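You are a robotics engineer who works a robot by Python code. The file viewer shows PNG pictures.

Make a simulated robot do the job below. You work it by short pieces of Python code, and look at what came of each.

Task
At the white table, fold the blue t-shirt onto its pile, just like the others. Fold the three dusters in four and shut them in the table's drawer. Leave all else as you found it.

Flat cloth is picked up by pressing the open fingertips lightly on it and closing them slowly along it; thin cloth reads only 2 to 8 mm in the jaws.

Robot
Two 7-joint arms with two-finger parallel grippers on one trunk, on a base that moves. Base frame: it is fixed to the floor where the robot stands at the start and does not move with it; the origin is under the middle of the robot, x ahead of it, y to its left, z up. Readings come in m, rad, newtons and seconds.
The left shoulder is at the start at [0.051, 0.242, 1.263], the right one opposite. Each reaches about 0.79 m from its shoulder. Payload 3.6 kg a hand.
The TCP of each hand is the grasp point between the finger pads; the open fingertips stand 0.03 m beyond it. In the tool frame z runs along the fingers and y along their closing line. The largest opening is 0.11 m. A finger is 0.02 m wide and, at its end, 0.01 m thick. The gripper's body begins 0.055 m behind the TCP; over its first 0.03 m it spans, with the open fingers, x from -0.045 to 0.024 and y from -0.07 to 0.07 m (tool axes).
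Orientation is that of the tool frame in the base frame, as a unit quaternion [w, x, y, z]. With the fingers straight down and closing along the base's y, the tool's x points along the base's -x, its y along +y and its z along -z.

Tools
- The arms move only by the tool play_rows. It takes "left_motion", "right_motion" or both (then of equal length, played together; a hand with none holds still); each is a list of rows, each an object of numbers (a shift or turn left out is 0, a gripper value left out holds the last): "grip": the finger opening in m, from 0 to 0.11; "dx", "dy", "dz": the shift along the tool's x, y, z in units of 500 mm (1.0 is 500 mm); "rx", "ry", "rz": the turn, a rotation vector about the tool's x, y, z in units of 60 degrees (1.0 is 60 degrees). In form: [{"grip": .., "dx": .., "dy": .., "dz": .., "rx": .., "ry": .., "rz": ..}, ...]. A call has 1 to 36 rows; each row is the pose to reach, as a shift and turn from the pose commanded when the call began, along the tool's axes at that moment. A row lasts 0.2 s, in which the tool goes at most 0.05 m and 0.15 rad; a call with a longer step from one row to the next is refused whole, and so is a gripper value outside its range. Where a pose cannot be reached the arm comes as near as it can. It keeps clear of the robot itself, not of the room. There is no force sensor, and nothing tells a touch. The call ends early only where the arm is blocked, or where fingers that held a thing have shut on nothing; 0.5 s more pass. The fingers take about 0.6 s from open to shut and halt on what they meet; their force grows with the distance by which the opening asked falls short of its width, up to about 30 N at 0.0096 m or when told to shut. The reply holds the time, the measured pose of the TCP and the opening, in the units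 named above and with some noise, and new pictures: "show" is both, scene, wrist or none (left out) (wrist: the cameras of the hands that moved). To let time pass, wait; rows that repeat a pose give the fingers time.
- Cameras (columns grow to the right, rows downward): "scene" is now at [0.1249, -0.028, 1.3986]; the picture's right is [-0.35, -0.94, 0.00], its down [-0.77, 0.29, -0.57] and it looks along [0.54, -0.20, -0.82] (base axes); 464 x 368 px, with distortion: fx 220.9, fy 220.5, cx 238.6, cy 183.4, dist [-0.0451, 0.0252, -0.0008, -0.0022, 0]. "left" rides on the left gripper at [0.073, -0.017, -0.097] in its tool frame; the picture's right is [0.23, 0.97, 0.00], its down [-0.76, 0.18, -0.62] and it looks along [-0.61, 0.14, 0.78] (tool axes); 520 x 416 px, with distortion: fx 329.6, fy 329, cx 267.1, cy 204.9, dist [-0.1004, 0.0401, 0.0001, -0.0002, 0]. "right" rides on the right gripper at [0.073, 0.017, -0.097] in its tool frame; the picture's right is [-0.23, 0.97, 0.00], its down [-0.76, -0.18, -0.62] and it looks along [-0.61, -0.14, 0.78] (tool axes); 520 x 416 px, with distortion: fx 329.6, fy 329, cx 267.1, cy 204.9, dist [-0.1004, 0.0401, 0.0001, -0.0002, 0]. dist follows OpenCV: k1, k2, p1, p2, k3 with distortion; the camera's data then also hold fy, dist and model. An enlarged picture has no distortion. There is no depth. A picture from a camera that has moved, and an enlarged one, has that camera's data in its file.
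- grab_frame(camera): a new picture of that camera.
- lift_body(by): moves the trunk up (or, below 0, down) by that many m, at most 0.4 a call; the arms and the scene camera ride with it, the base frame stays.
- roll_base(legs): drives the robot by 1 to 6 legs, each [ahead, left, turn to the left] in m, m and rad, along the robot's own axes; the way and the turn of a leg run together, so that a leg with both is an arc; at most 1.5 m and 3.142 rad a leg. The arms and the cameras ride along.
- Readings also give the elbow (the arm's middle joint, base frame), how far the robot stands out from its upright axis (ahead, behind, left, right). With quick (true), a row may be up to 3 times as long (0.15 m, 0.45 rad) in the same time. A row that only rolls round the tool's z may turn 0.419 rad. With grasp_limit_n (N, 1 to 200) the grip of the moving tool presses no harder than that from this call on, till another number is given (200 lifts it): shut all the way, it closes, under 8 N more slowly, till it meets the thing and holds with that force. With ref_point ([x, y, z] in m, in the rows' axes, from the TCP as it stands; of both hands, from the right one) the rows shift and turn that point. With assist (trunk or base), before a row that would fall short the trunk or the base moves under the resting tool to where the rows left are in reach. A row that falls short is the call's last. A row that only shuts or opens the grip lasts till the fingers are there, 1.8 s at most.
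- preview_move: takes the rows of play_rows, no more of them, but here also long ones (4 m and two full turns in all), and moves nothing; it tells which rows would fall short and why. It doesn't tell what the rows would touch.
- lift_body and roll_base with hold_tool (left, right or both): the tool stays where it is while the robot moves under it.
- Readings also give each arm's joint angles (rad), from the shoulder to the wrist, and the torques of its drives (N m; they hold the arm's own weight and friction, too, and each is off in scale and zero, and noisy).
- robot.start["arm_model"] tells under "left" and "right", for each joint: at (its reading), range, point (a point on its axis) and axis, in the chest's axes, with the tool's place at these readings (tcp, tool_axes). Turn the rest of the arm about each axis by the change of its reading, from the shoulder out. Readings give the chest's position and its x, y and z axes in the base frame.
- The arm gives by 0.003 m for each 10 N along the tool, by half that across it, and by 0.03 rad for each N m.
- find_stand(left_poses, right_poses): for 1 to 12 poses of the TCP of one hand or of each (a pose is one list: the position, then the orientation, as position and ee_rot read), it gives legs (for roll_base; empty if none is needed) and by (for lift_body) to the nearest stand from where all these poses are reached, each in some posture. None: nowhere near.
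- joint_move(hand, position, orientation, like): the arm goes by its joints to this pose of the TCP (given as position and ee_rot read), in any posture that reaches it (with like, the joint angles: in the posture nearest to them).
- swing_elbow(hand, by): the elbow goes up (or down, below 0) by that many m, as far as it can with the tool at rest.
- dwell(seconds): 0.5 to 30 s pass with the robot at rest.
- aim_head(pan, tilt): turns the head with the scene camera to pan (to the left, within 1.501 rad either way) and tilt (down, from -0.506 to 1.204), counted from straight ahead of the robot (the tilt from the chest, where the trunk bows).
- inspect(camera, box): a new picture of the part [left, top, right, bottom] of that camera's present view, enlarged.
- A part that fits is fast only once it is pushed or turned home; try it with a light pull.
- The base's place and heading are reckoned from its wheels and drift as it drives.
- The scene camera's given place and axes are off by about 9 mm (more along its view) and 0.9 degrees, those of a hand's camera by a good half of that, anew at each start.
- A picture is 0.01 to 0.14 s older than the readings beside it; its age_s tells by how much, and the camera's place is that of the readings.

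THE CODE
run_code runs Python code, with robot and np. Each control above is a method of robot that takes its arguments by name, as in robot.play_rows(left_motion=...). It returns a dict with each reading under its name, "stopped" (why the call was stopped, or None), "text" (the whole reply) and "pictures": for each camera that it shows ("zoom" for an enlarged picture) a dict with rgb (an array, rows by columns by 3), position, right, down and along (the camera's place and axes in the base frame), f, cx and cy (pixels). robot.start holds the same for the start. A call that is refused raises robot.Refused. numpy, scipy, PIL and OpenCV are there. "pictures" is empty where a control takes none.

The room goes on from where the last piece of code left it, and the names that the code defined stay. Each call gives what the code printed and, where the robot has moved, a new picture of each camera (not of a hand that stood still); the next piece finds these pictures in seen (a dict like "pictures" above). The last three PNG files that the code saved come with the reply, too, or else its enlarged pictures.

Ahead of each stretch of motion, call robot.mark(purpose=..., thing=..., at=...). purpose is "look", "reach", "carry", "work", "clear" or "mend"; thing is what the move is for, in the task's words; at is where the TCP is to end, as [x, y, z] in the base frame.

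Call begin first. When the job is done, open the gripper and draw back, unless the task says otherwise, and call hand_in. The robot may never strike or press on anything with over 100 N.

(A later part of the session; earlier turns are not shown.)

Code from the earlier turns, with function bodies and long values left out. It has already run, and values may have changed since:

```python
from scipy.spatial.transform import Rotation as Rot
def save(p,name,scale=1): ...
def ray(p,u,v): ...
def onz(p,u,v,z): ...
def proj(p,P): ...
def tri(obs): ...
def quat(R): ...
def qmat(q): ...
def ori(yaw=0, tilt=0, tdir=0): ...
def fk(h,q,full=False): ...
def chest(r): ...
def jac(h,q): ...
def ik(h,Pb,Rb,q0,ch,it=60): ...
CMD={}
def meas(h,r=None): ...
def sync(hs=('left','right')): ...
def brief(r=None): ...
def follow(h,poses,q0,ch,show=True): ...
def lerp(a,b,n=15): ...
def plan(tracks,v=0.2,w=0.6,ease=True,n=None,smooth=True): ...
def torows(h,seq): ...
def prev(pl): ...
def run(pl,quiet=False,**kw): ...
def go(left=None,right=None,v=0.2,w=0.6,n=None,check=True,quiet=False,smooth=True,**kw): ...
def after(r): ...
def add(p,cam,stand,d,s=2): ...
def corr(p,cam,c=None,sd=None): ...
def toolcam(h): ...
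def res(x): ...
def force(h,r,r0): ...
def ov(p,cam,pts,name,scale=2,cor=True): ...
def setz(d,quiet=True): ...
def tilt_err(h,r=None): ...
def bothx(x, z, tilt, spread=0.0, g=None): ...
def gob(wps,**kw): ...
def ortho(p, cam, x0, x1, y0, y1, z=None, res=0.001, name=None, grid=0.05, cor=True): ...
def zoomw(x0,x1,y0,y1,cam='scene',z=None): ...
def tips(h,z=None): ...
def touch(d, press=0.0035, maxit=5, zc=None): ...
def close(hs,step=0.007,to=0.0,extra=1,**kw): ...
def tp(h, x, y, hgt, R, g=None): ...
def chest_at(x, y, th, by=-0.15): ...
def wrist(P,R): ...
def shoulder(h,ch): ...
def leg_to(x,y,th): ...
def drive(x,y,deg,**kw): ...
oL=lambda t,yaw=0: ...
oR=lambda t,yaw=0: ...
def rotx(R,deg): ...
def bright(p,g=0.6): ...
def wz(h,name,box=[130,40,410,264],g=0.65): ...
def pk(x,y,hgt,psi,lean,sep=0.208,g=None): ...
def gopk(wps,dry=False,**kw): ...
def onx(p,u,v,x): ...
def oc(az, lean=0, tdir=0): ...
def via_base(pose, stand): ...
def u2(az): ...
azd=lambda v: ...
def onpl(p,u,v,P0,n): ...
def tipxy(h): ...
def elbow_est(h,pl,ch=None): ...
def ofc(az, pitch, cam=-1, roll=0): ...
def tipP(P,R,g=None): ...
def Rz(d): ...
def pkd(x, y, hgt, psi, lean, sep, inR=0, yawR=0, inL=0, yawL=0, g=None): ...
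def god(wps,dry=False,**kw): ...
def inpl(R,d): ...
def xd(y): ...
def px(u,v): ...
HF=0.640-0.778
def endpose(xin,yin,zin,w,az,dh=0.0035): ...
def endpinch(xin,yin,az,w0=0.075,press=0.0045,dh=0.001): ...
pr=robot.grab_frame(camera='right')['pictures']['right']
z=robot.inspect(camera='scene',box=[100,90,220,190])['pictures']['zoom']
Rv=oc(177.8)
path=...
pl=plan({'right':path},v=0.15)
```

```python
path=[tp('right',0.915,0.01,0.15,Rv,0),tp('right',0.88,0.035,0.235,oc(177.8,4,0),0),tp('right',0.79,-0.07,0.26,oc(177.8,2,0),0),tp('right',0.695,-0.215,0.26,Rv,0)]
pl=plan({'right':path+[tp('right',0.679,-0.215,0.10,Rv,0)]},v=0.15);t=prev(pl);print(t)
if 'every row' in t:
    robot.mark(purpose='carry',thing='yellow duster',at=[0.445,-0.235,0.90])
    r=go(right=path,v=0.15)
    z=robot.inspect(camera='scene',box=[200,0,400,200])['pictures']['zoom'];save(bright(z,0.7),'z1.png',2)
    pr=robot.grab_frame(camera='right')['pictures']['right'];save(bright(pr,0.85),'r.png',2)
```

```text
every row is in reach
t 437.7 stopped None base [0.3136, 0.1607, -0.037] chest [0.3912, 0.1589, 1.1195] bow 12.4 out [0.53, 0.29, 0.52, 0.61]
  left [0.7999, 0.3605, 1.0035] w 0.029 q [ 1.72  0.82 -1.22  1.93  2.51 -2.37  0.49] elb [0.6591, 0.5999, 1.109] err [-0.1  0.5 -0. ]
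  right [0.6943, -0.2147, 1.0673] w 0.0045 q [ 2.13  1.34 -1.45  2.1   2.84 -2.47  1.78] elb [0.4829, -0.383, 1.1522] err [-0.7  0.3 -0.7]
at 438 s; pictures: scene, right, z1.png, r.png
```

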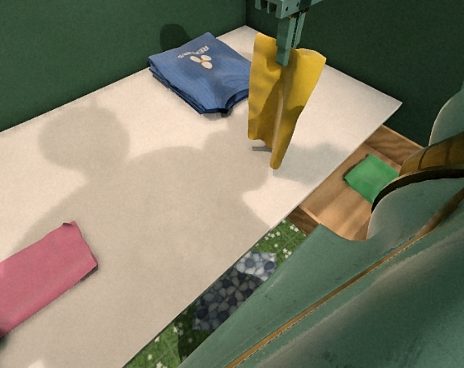

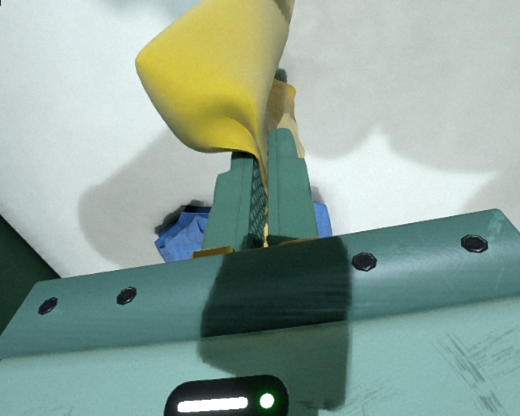

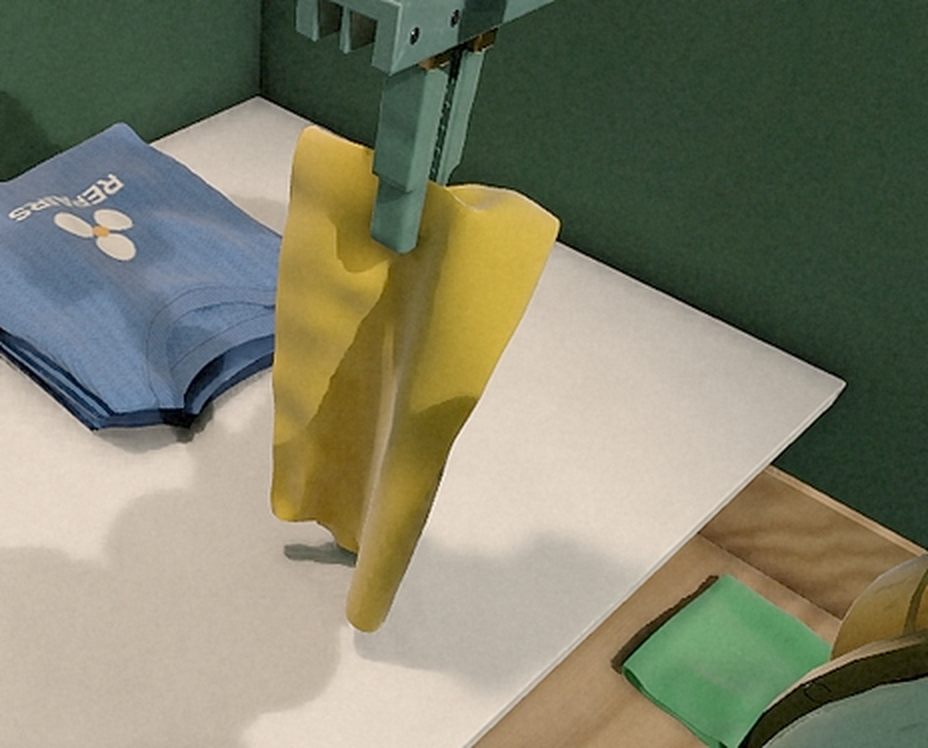

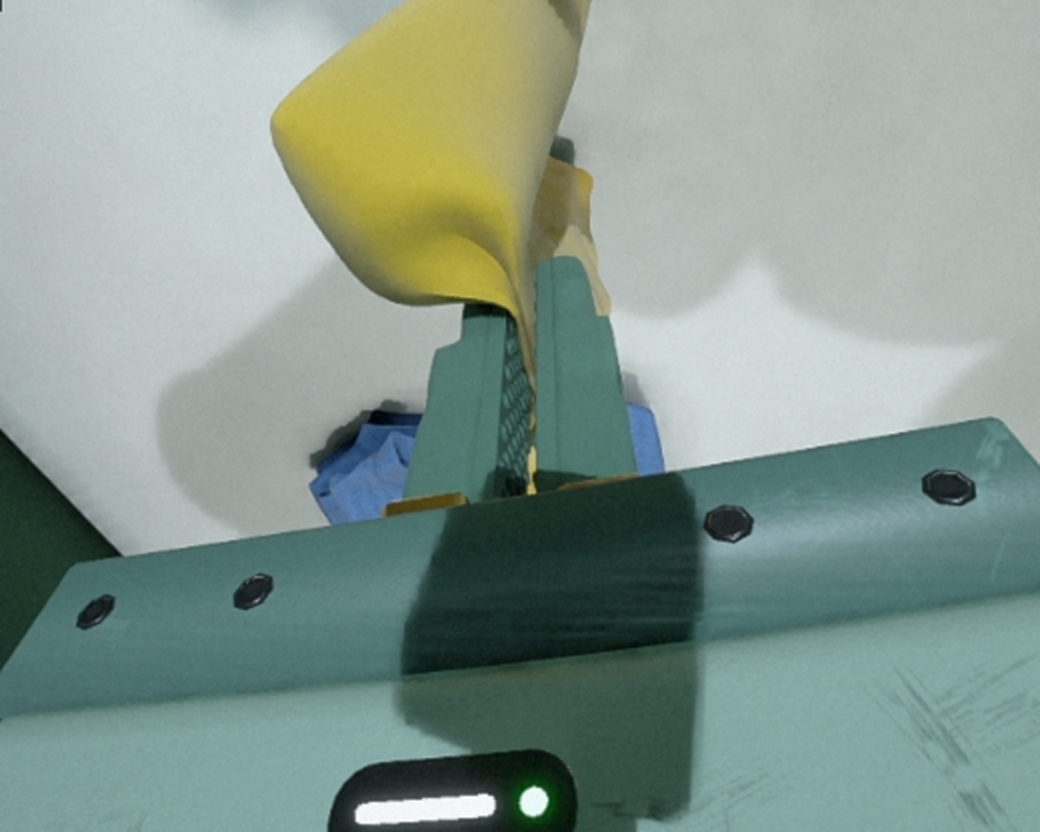

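```python
r=drive(0.08,0.135,-2.1)
ps=r['pictures']['scene'];save(bright(ps,0.8),'s.png',2)
pr=robot.grab_frame(camera='right')['pictures']['right'];save(bright(pr,0.85),'r.png',2)
```

```text
t 441.3 stopped None base [0.0808, 0.134, -0.031] chest [0.1551, 0.132, 1.1195] bow 12.4 out [0.53, 0.28, 0.52, 0.61]
  left [0.5645, 0.3324, 1.0048] w 0.029 q [ 1.73  0.81 -1.23  1.92  2.52 -2.37  0.5 ] elb [0.425, 0.572, 1.1109] err [0. 0. 0.]
  right [0.4578, -0.2423, 1.0681] w 0.0045 q [ 2.13  1.34 -1.45  2.09  2.84 -2.47  1.78] elb [0.2469, -0.4099, 1.1518] err [0. 0. 0.]
at 442 s; pictures: scene, right, left, s.png, r.png
```

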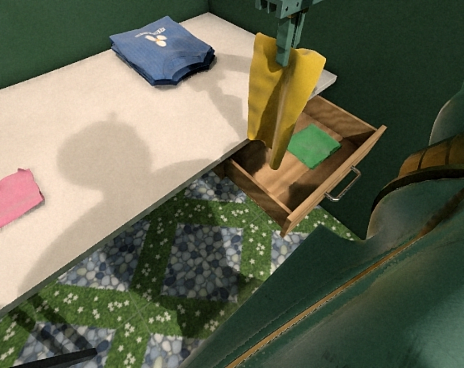

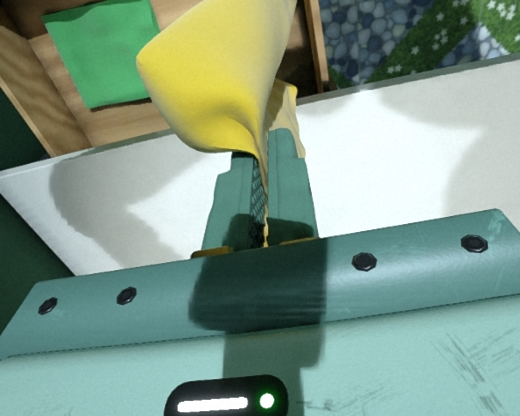

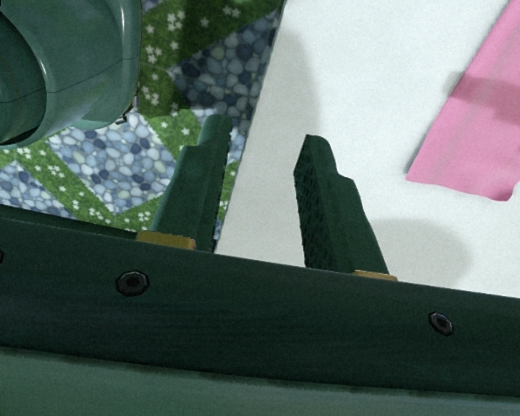

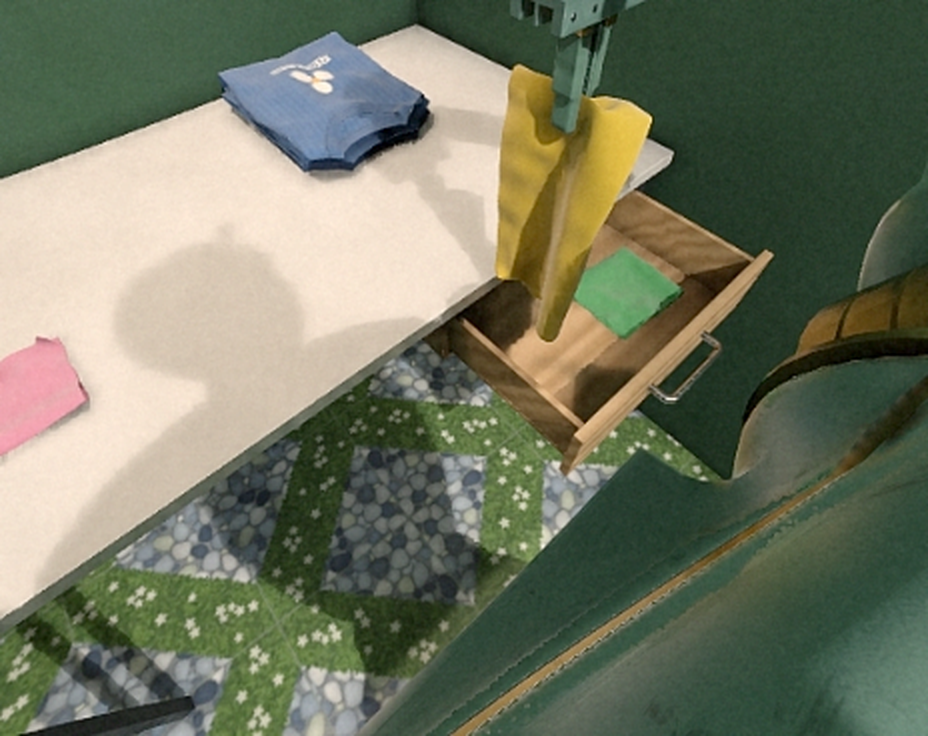

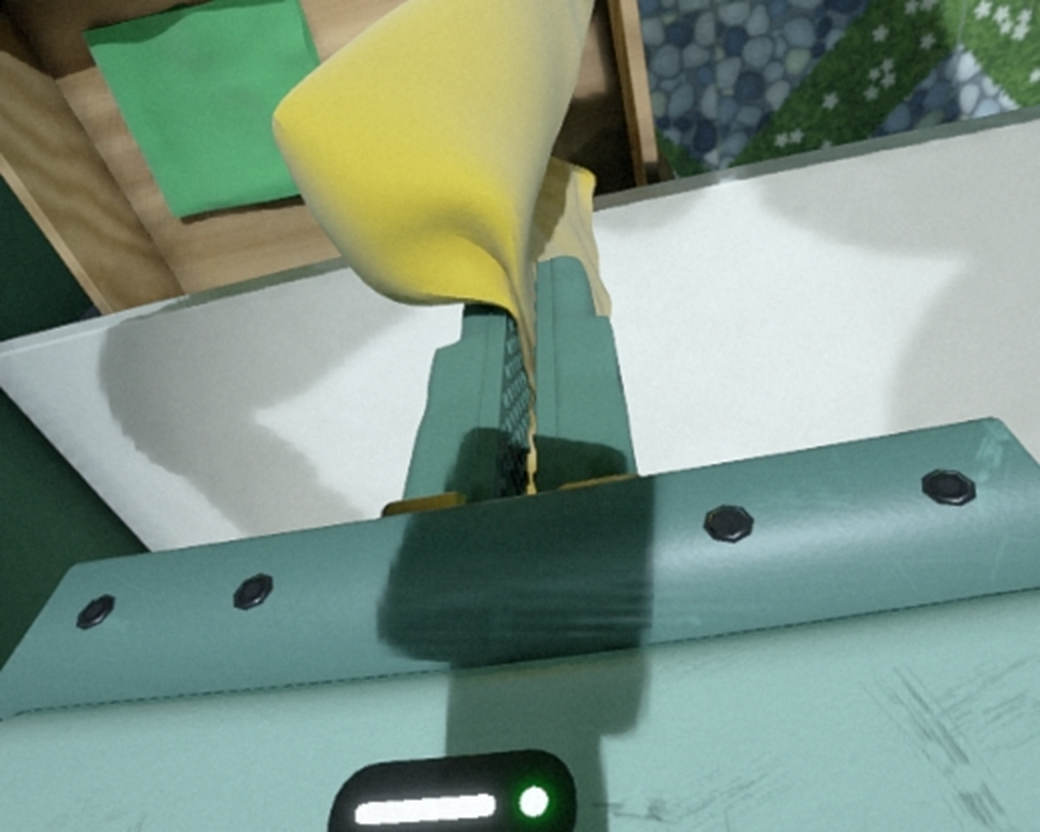

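```python
qr=corr(pr,'right');qs=corr(ps,'scene')
print('L top inner',[np.round(onz(qr,*px(*a),0.733)[:2],4) for a in [(620,3),(645,180)]],'table edge',[np.round(onz(qr,*px(*a),0.778)[:2],4) for a in [(600,210),(1036,120),(190,305)]])
print('green',[np.round(onz(qr,*px(*a),0.646)[:2],3) for a in [(85,35),(176,216)]],[np.round(onz(qs,*px(*a),0.646)[:2],3) for a in [(622,249),(682,288),(622,338)]])
path=[tp('right',xd(-0.24),-0.238,HF+0.30,Rv,0),tp('right',xd(-0.24),-0.238,HF+0.235,Rv,0)]+[tp('right',xd(y),y,HF+hh,Rv,0) for y,hh in [(-0.265,0.195),(-0.32,0.145),(-0.375,0.10),(-0.405,0.075)]]
robot.mark(purpose='work',thing='yellow duster',at=[0.442,-0.31,0.69])
r=go(right=path,v=0.11)
z=robot.inspect(camera='scene',box=[220,80,380,220])['pictures']['zoom'];save(bright(z,0.7),'z1.png',2)
pr=robot.grab_frame(camera='right')['pictures']['right'];save(bright(pr,0.85),'r.png',2)
```

```text
L top inner [array([ 0.4419, -0.1914]), array([ 0.5501, -0.1974])] table edge [array([ 0.5448, -0.2299]), array([0.5553, 0.0284]), array([ 0.532 , -0.5204])]
green [array([ 0.359, -0.567]), array([ 0.501, -0.583])] [array([ 0.506, -0.574]), array([ 0.369, -0.568]), array([ 0.382, -0.397])]
t 446.4 stopped None base [0.0808, 0.134, -0.031] chest [0.1554, 0.1321, 1.1194] bow 12.4 out [0.54, 0.28, 0.52, 0.61]
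  left [0.5648, 0.3325, 1.0046] w 0.029 q [ 1.73  0.81 -1.23  1.92  2.52 -2.37  0.5 ] elb [0.425, 0.572, 1.1109] err [ 0.3  0.1 -0.2]
  right [0.4401, -0.4044, 0.7451] w 0.0045 q [ 1.31  1.51 -1.67  1.7   1.78 -1.19  0.55] elb [0.196, -0.421, 1.0909] err [0.7 0.6 0.1]
at 446 s; pictures: scene, right, z1.png, r.png
```

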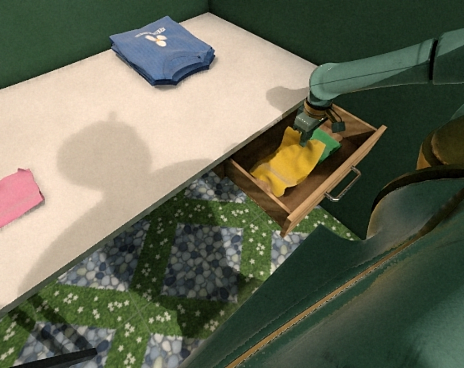

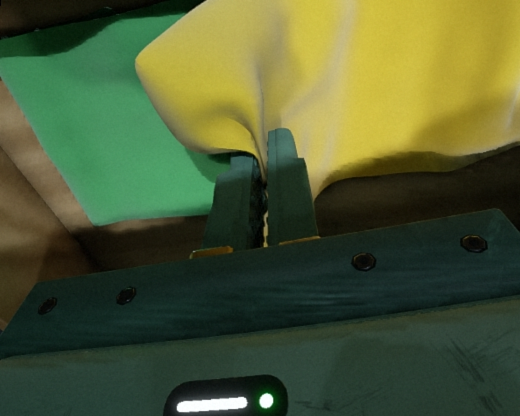

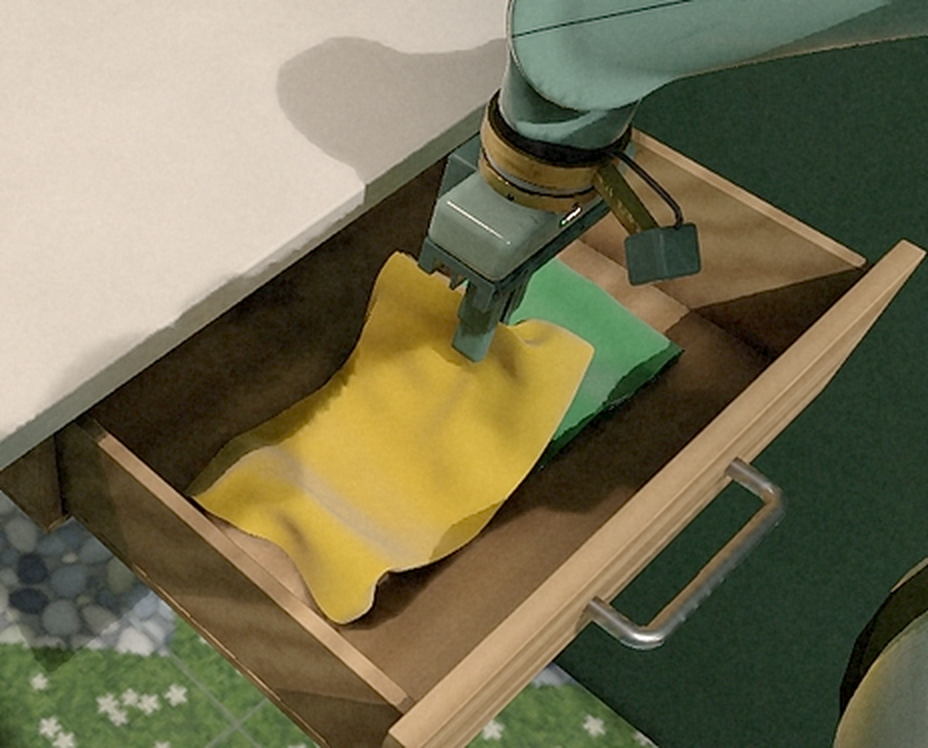

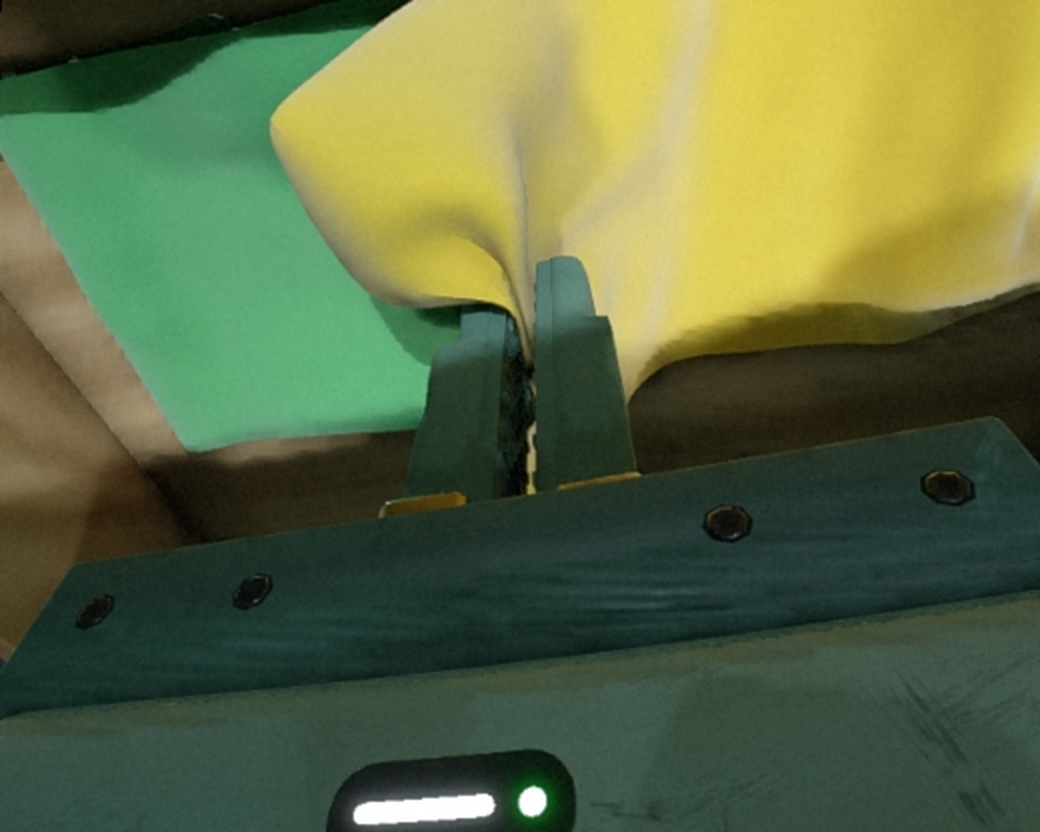

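```python
r=go(right=[tp('right',xd(-0.46),-0.458,HF+0.072,Rv,0)],v=0.07)
z=robot.inspect(camera='scene',box=[235,115,345,205])['pictures']['zoom'];save(bright(z,0.7),'z1.png',2)
pr=robot.grab_frame(camera='right')['pictures']['right'];save(bright(pr,0.85),'r.png',2)
ortho(z,'scene',0.29,0.58,-0.62,-0.17,z=0.645,res=0.0005,name='o.png');
```

```text
t 448.5 stopped None base [0.0808, 0.134, -0.031] chest [0.1554, 0.132, 1.1194] bow 12.4 out [0.54, 0.28, 0.52, 0.64]
  left [0.5647, 0.3324, 1.0046] w 0.029 q [ 1.73  0.81 -1.23  1.92  2.52 -2.37  0.5 ] elb [0.425, 0.572, 1.1109] err [ 0.2  0.  -0.2]
  right [0.437, -0.458, 0.7414] w 0.0045 q [ 1.29  1.5  -1.65  1.51  1.89 -1.16  0.32] elb [0.1971, -0.4212, 1.09] err [-0.3  0.  -0.6]
at 449 s; pictures: scene, right, z1.png, r.png, o.png
```

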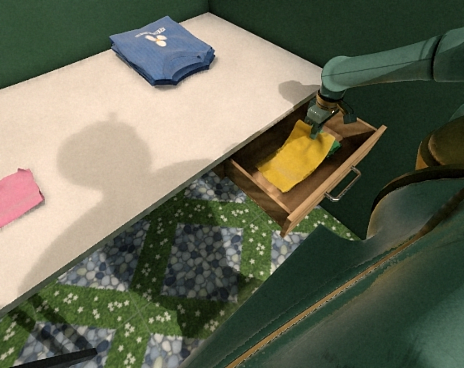

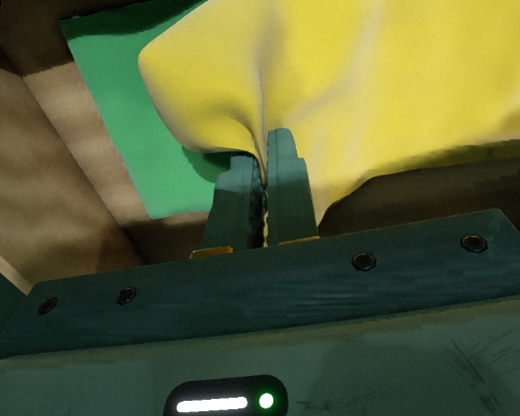

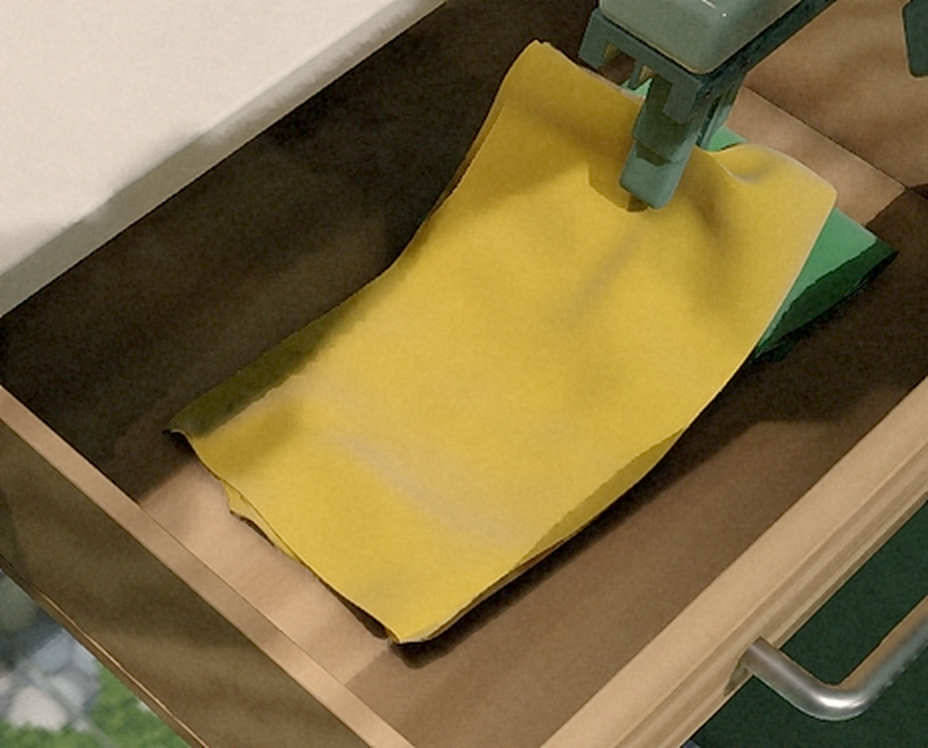

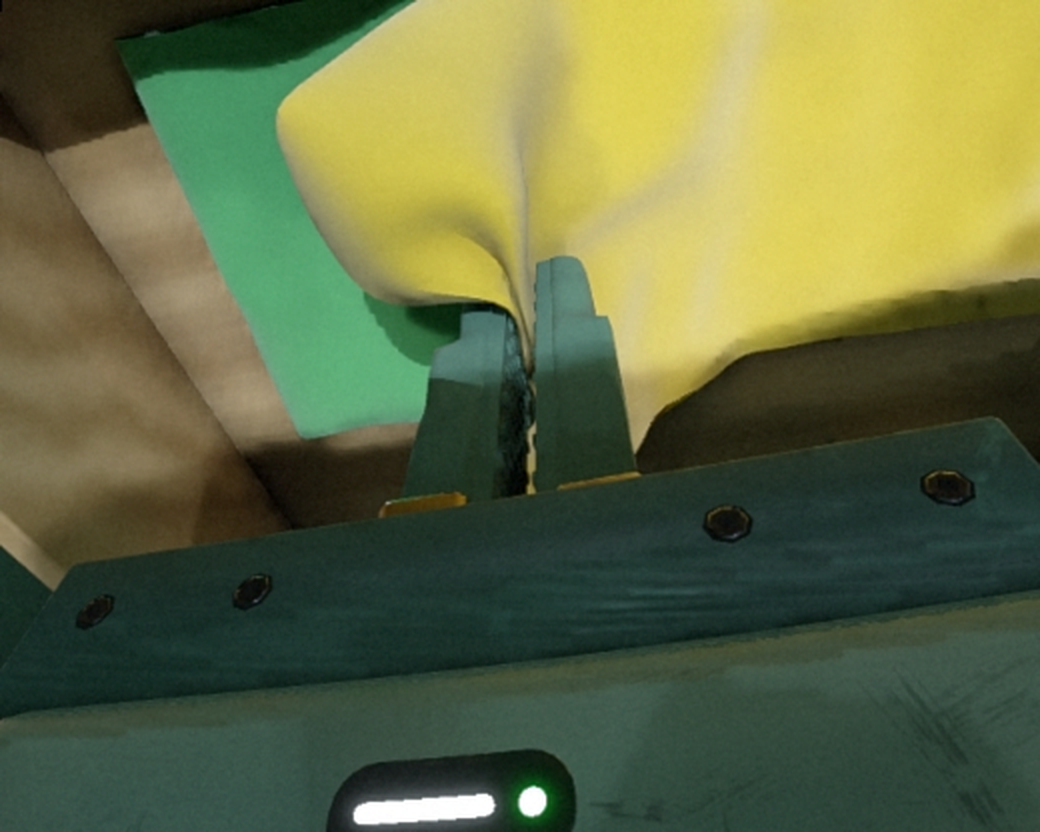

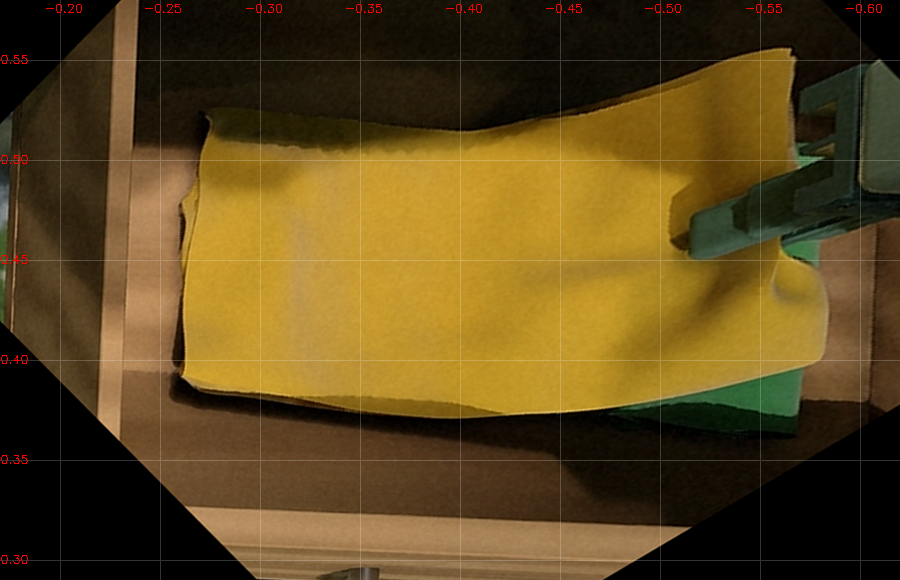

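```python
Rf=oc(176.5)
path=[tp('right',0.440,-0.425,HF+0.092,Rv,0),tp('right',0.443,-0.385,HF+0.088,Rv,0),tp('right',0.447,-0.345,HF+0.058,Rf,0),tp('right',0.449,-0.324,HF+0.027,Rf,0)]
r=go(right=path,v=0.08)
z=robot.inspect(camera='scene',box=[235,115,345,205])['pictures']['zoom'];save(bright(z,0.7),'z1.png',2)
pr=robot.grab_frame(camera='right')['pictures']['right'];save(bright(pr,0.85),'r.png',2)
ortho(z,'scene',0.29,0.58,-0.62,-0.17,z=0.645,res=0.0005,name='o.png');
```

```text
t 451.8 stopped None base [0.0808, 0.134, -0.031] chest [0.1552, 0.1324, 1.1202] bow 12.4 out [0.54, 0.28, 0.52, 0.6]
  left [0.5648, 0.3325, 1.0046] w 0.029 q [ 1.72  0.81 -1.23  1.92  2.52 -2.37  0.5 ] elb [0.425, 0.572, 1.1109] err [ 0.3  0.1 -0.2]
  right [0.4488, -0.3239, 0.6968] w 0.0045 q [ 1.31  1.35 -1.8   1.78  1.57 -1.09  0.86] elb [0.2379, -0.4111, 1.0661] err [-0.2  0.1 -0.2]
at 452 s; pictures: scene, right, z1.png, r.png, o.png
```

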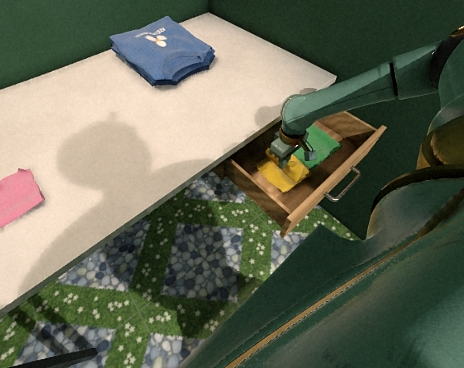

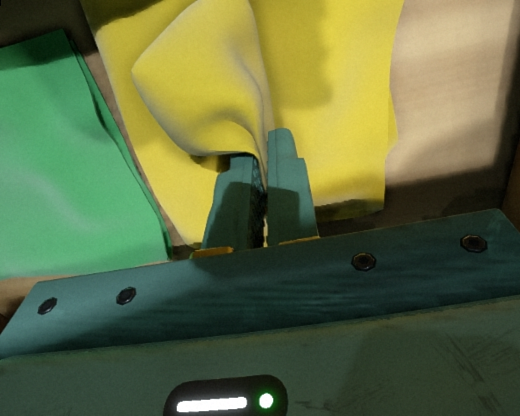

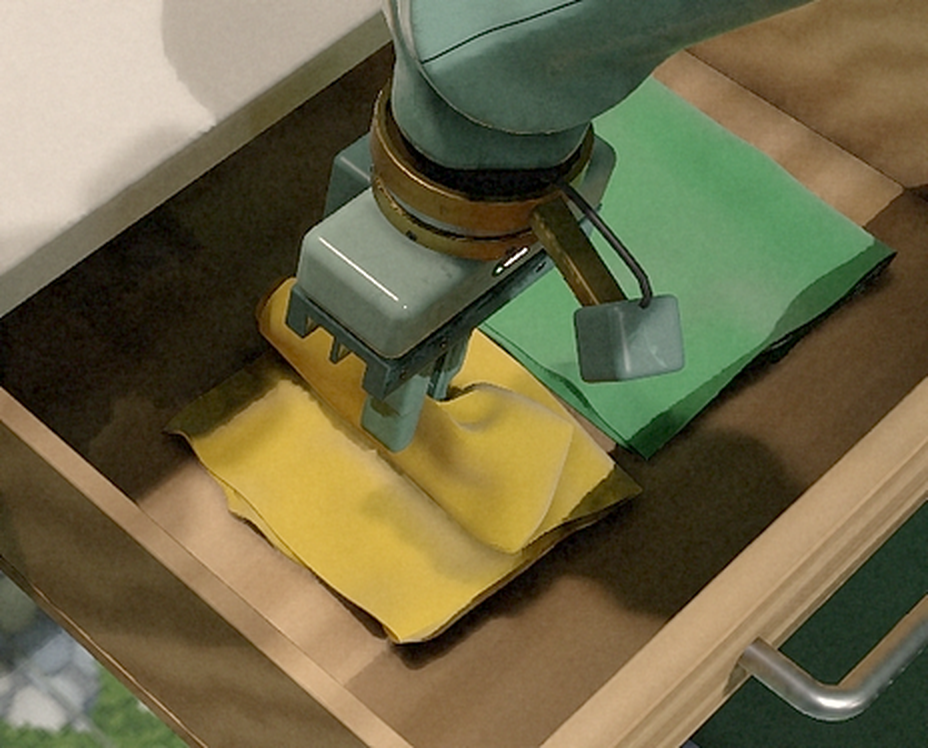

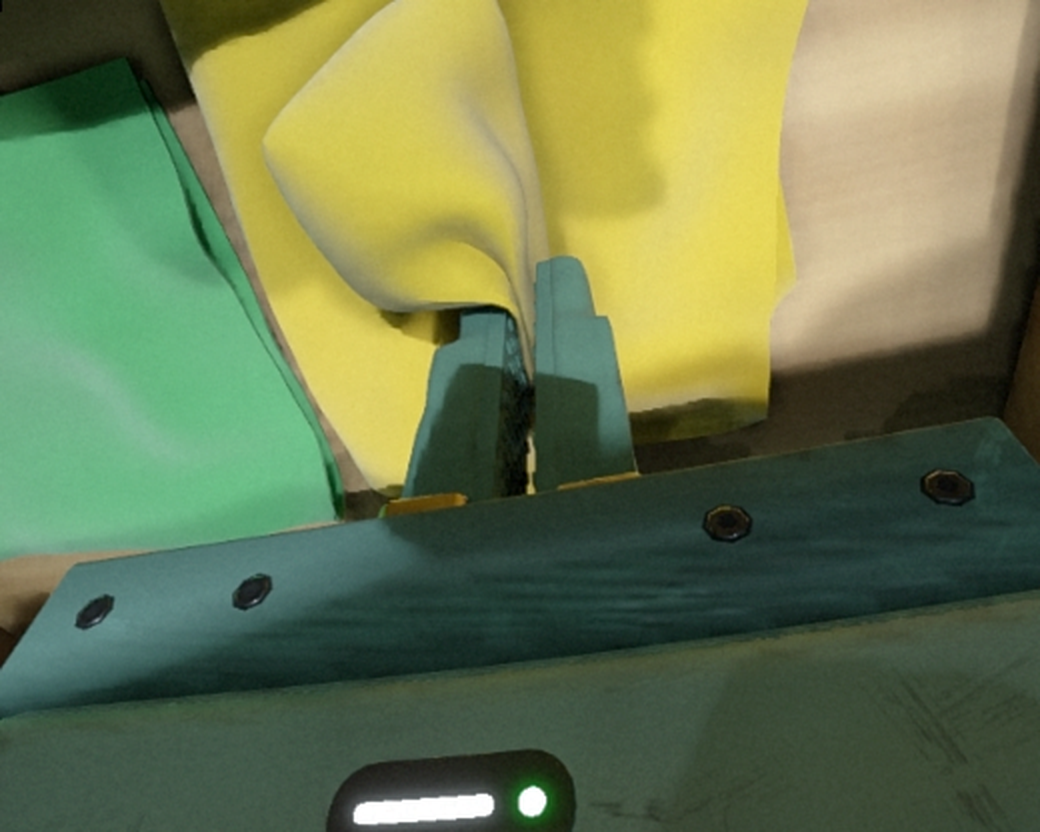

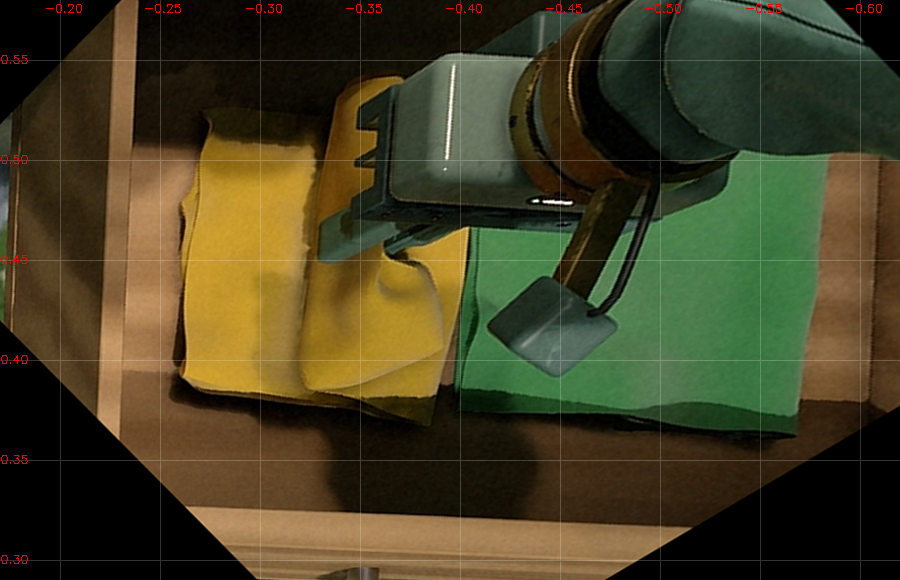

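```python
robot.mark(purpose='clear',thing='yellow duster',at=[0.46,-0.27,0.88])
rows=[tp('right',0.449,-0.322,HF+0.023,Rf,0.014),tp('right',0.449,-0.315,HF+0.021,Rf,0.026),tp('right',0.4495,-0.306,HF+0.021,Rf,0.038),tp('right',0.45,-0.292,HF+0.021,Rf,0.046),tp('right',0.451,-0.277,HF+0.021,Rf,0.05),tp('right',0.451,-0.264,HF+0.022,Rf,0.05),tp('right',0.451,-0.258,HF+0.03,Rf,0.05)]
up=[tp('right',0.451,-0.258,HF+0.05,Rf,0.05),tp('right',0.451,-0.26,HF+0.085,Rf,0.05),tp('right',0.452,-0.265,HF+0.125,Rf,0.05),tp('right',0.455,-0.27,HF+0.165,Rf,0.05),tp('right',0.46,-0.272,HF+0.195,Rf,0.05),tp('right',0.462,-0.273,HF+0.21,Rf,0.05)]
r=run({'right':rows+up})
z=robot.inspect(camera='scene',box=[235,115,345,205])['pictures']['zoom'];save(bright(z,0.7),'z1.png',2)
pr=robot.grab_frame(camera='right')['pictures']['right'];save(bright(pr,0.85),'r.png',2)
```

```text
t 454.9 stopped None base [0.0808, 0.134, -0.031] chest [0.1553, 0.1324, 1.1202] bow 12.4 out [0.54, 0.28, 0.52, 0.62]
  left [0.5648, 0.3324, 1.0044] w 0.029 q [ 1.72  0.81 -1.23  1.92  2.52 -2.37  0.5 ] elb [0.425, 0.572, 1.1109] err [ 0.3  0.  -0.4]
  right [0.4616, -0.2725, 0.88] w 0.0501 q [ 1.61  1.47 -1.54  2.14  2.02 -1.75  1.24] elb [0.2141, -0.419, 1.106] err [-0.4  0.5  0. ]
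at 455 s; pictures: scene, right, z1.png, r.png
```

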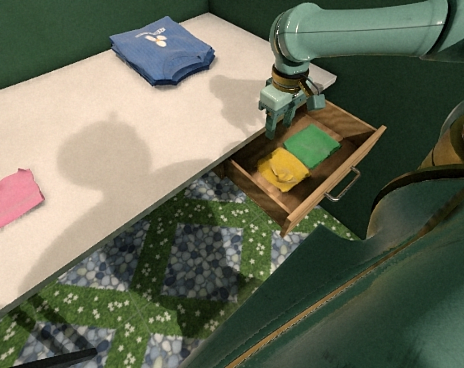

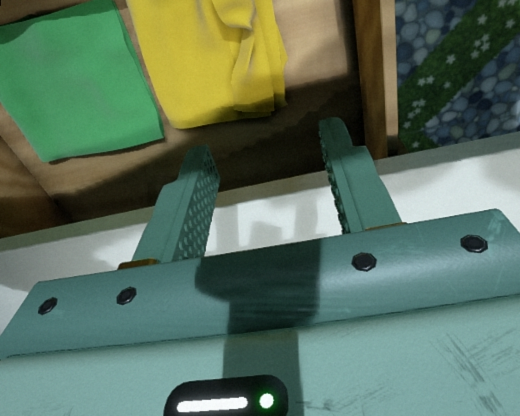

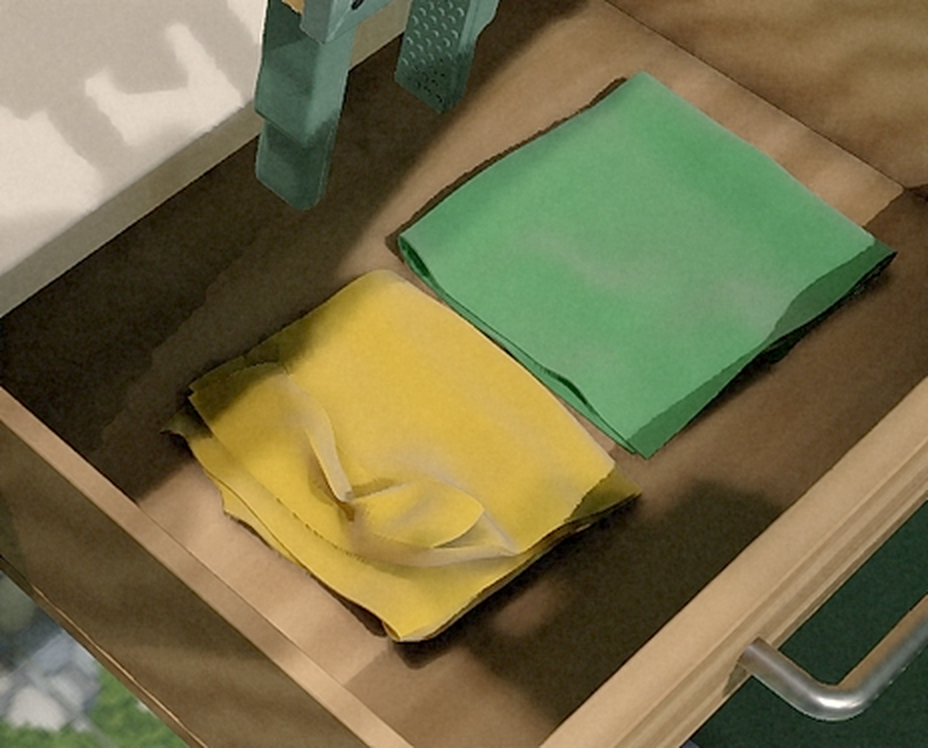

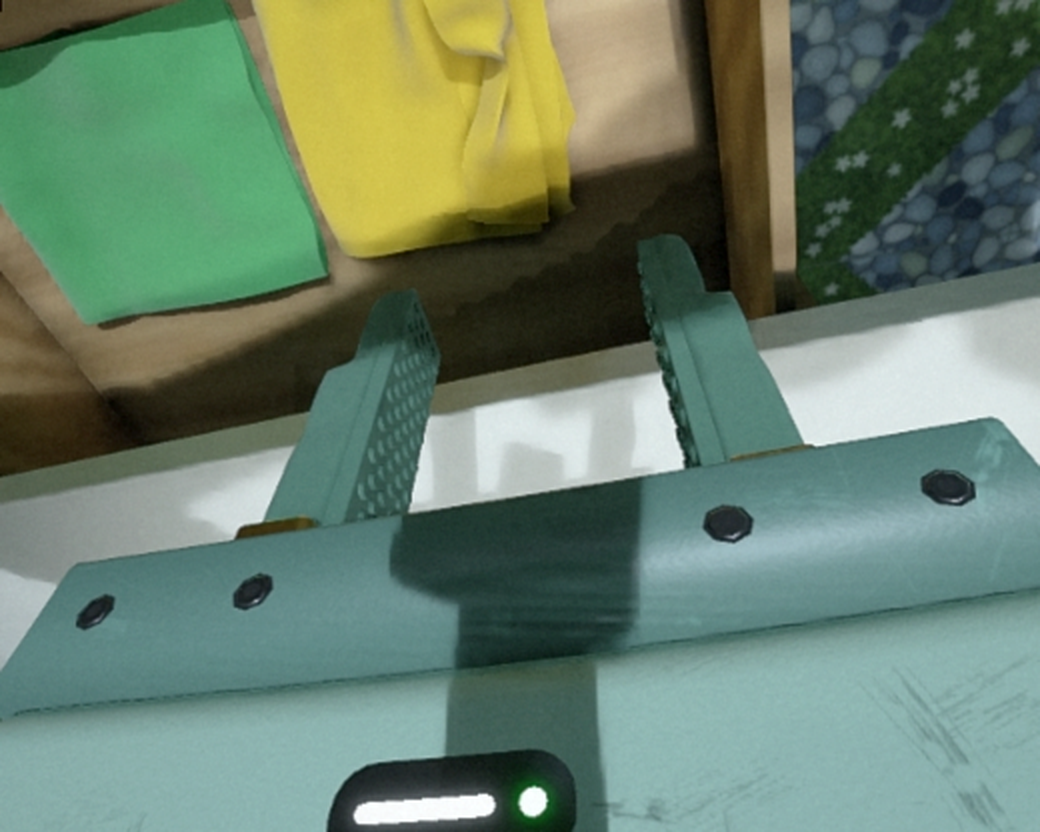

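```python
z=robot.inspect(camera='scene',box=[245,140,320,200])['pictures']['zoom'];save(bright(z,0.6),'z1.png',2)
zr=robot.inspect(camera='right',box=[130,0,310,144])['pictures']['zoom'];save(bright(zr,0.75),'z2.png',2)
a=ortho(z,'scene',0.35,0.55,-0.43,-0.23,z=0.65,res=0.0003,grid=0.02);b=ortho(zr,'right',0.35,0.55,-0.43,-0.23,z=0.65,res=0.0003,grid=0.02)
save(bright(np.hstack([a,b]),0.7) if False else np.hstack([a,b]),'o.png')
```

```text
at 455 s; pictures: z1.png, z2.png, o.png
```

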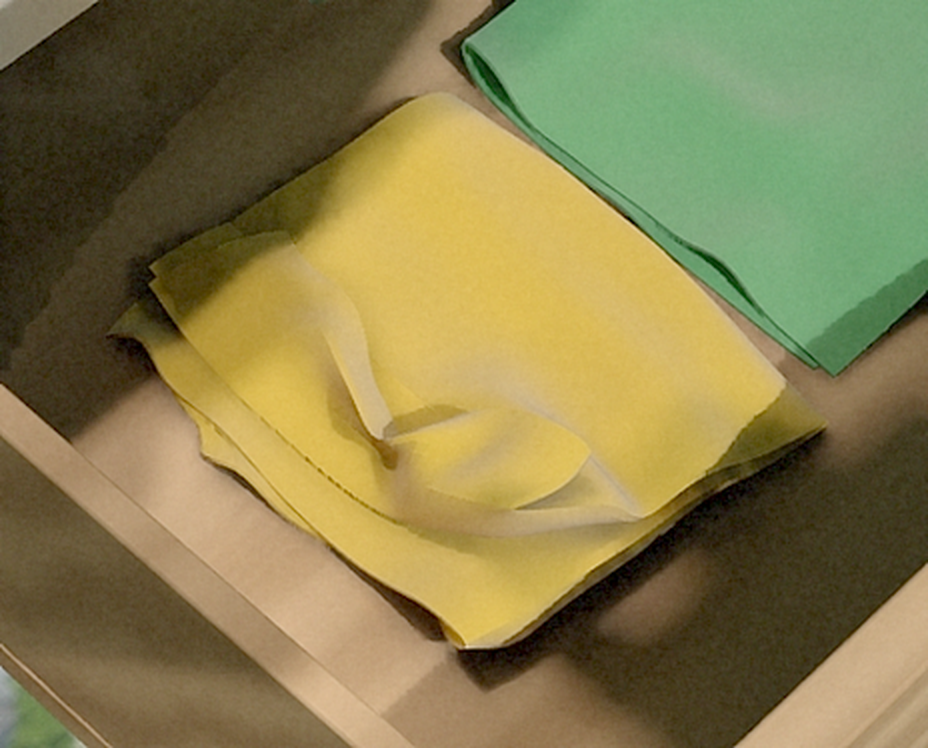

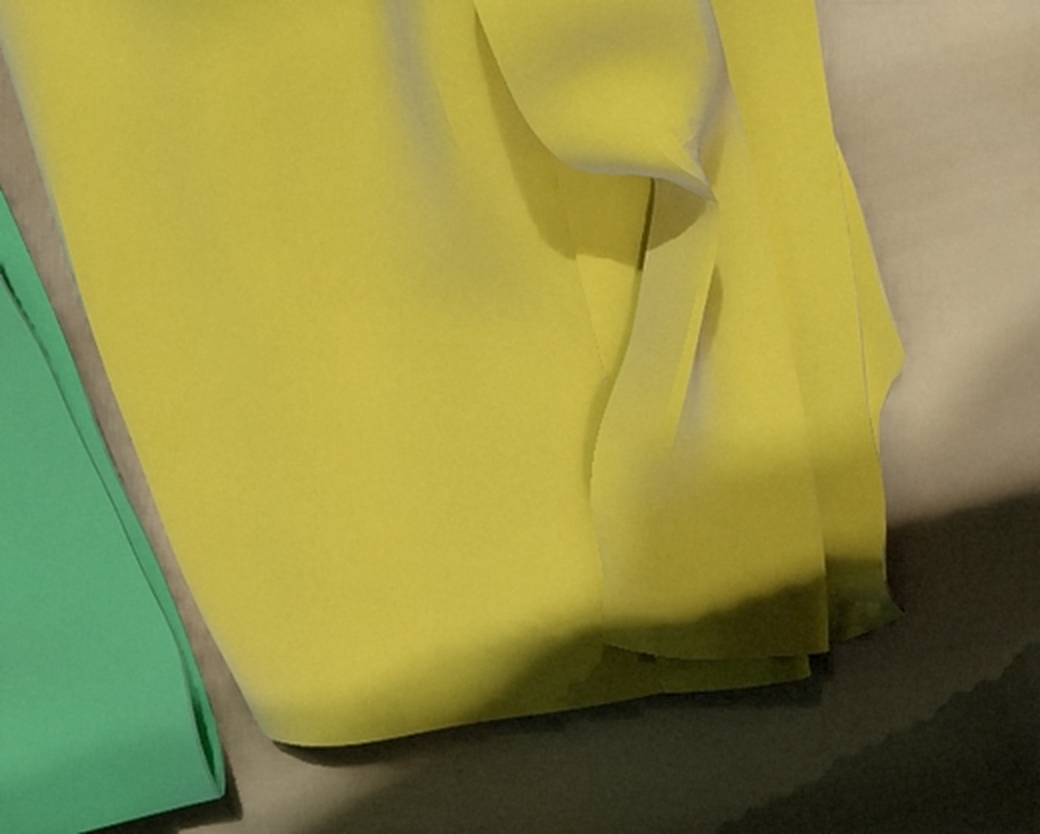

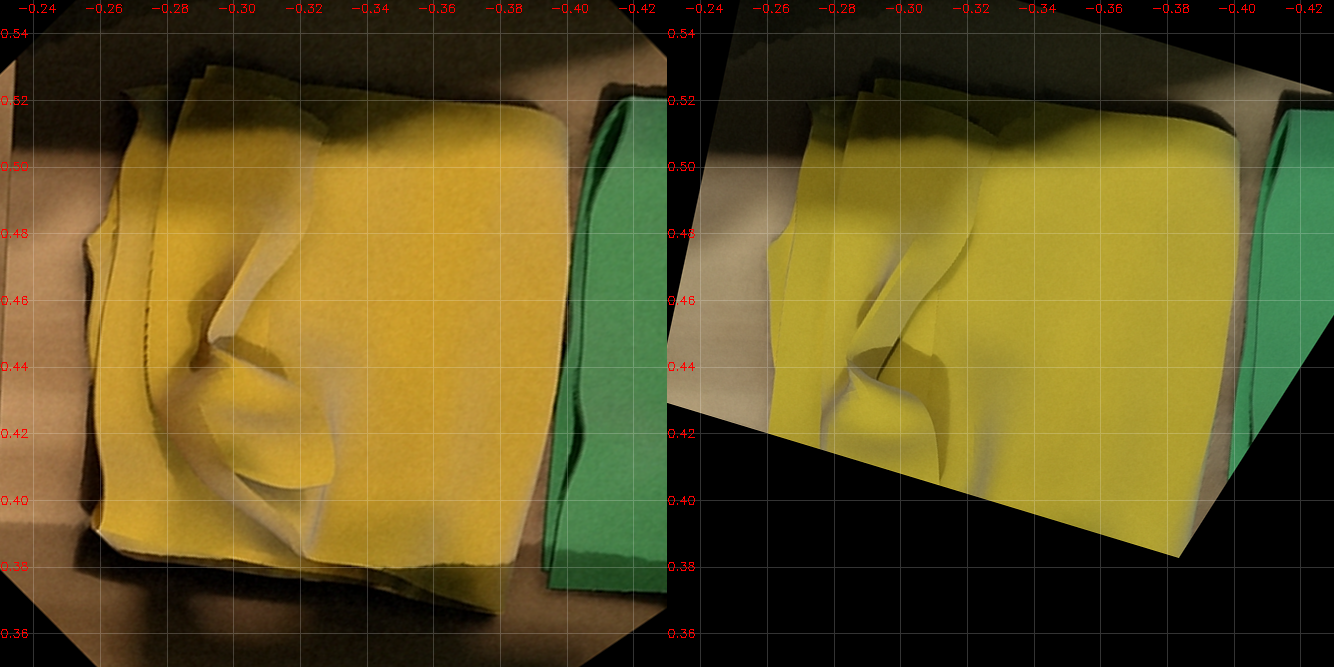

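```python
def pinpose(x,y,z,w,R0,dh=0.002):
    t=np.arcsin(dh/(w+0.01));R=Rot.from_rotvec(np.array([1,0,0])*t).as_matrix()@R0
    return (np.array([x,y,z])-R@np.array([0,-(w/2+0.005),0.03]),R,w)
def spread(x,y,R0,z0=0.646,w0=0.012,w1=0.108,via=[],press=0.003,dh=0.002):
    go(right=via+[pinpose(x,y,z0+0.035,w0,R0,dh),pinpose(x,y,z0+0.008,w0,R0,dh)],v=0.14,quiet=True)
    zc=pinpose(x,y,z0,w0,R0,dh)[0][2]
    touch({'right':None},press=press,zc={'right':zc})
    z=z0+CMD['right'][0][2]-zc
    r=run({'right':[pinpose(x,y,z,w,R0,dh) for w in np.linspace(w0,w1,10)[1:]]})
    return z
robot.mark(purpose='mend',thing='yellow duster',at=[0.41,-0.30,0.675])
Rn=oc(178,15,178)
zpin=spread(0.405,-0.358,Rn,via=[tp('right',0.425,-0.33,HF+0.12,oc(178,10,178),0.02)])
print(zpin)
z=robot.inspect(camera='scene',box=[240,130,330,205])['pictures']['zoom'];save(bright(z,0.6),'z1.png',2)
pr=robot.grab_frame(camera='right')['pictures']['right'];save(bright(pr,0.85),'r.png',2)
```

```text
touch {'right': (0.6774, np.float64(0.0046))}
t 460.3 stopped None base [0.0808, 0.134, -0.031] chest [0.1548, 0.1326, 1.12] bow 12.4 out [0.53, 0.28, 0.52, 0.59]
  left [0.5642, 0.3328, 1.0046] w 0.029 q [ 1.72  0.81 -1.23  1.92  2.52 -2.37  0.5 ] elb [0.425, 0.572, 1.1109] err [-0.3  0.4 -0.2]
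  right [0.4156, -0.3009, 0.6766] w 0.1058 q [ 1.3   1.23 -1.84  1.71  1.78 -1.31  0.89] elb [0.2659, -0.3989, 1.0488] err [ 0.8 -1.1  3.6]
0.643
at 460 s; pictures: scene, right, z1.png, r.png
```

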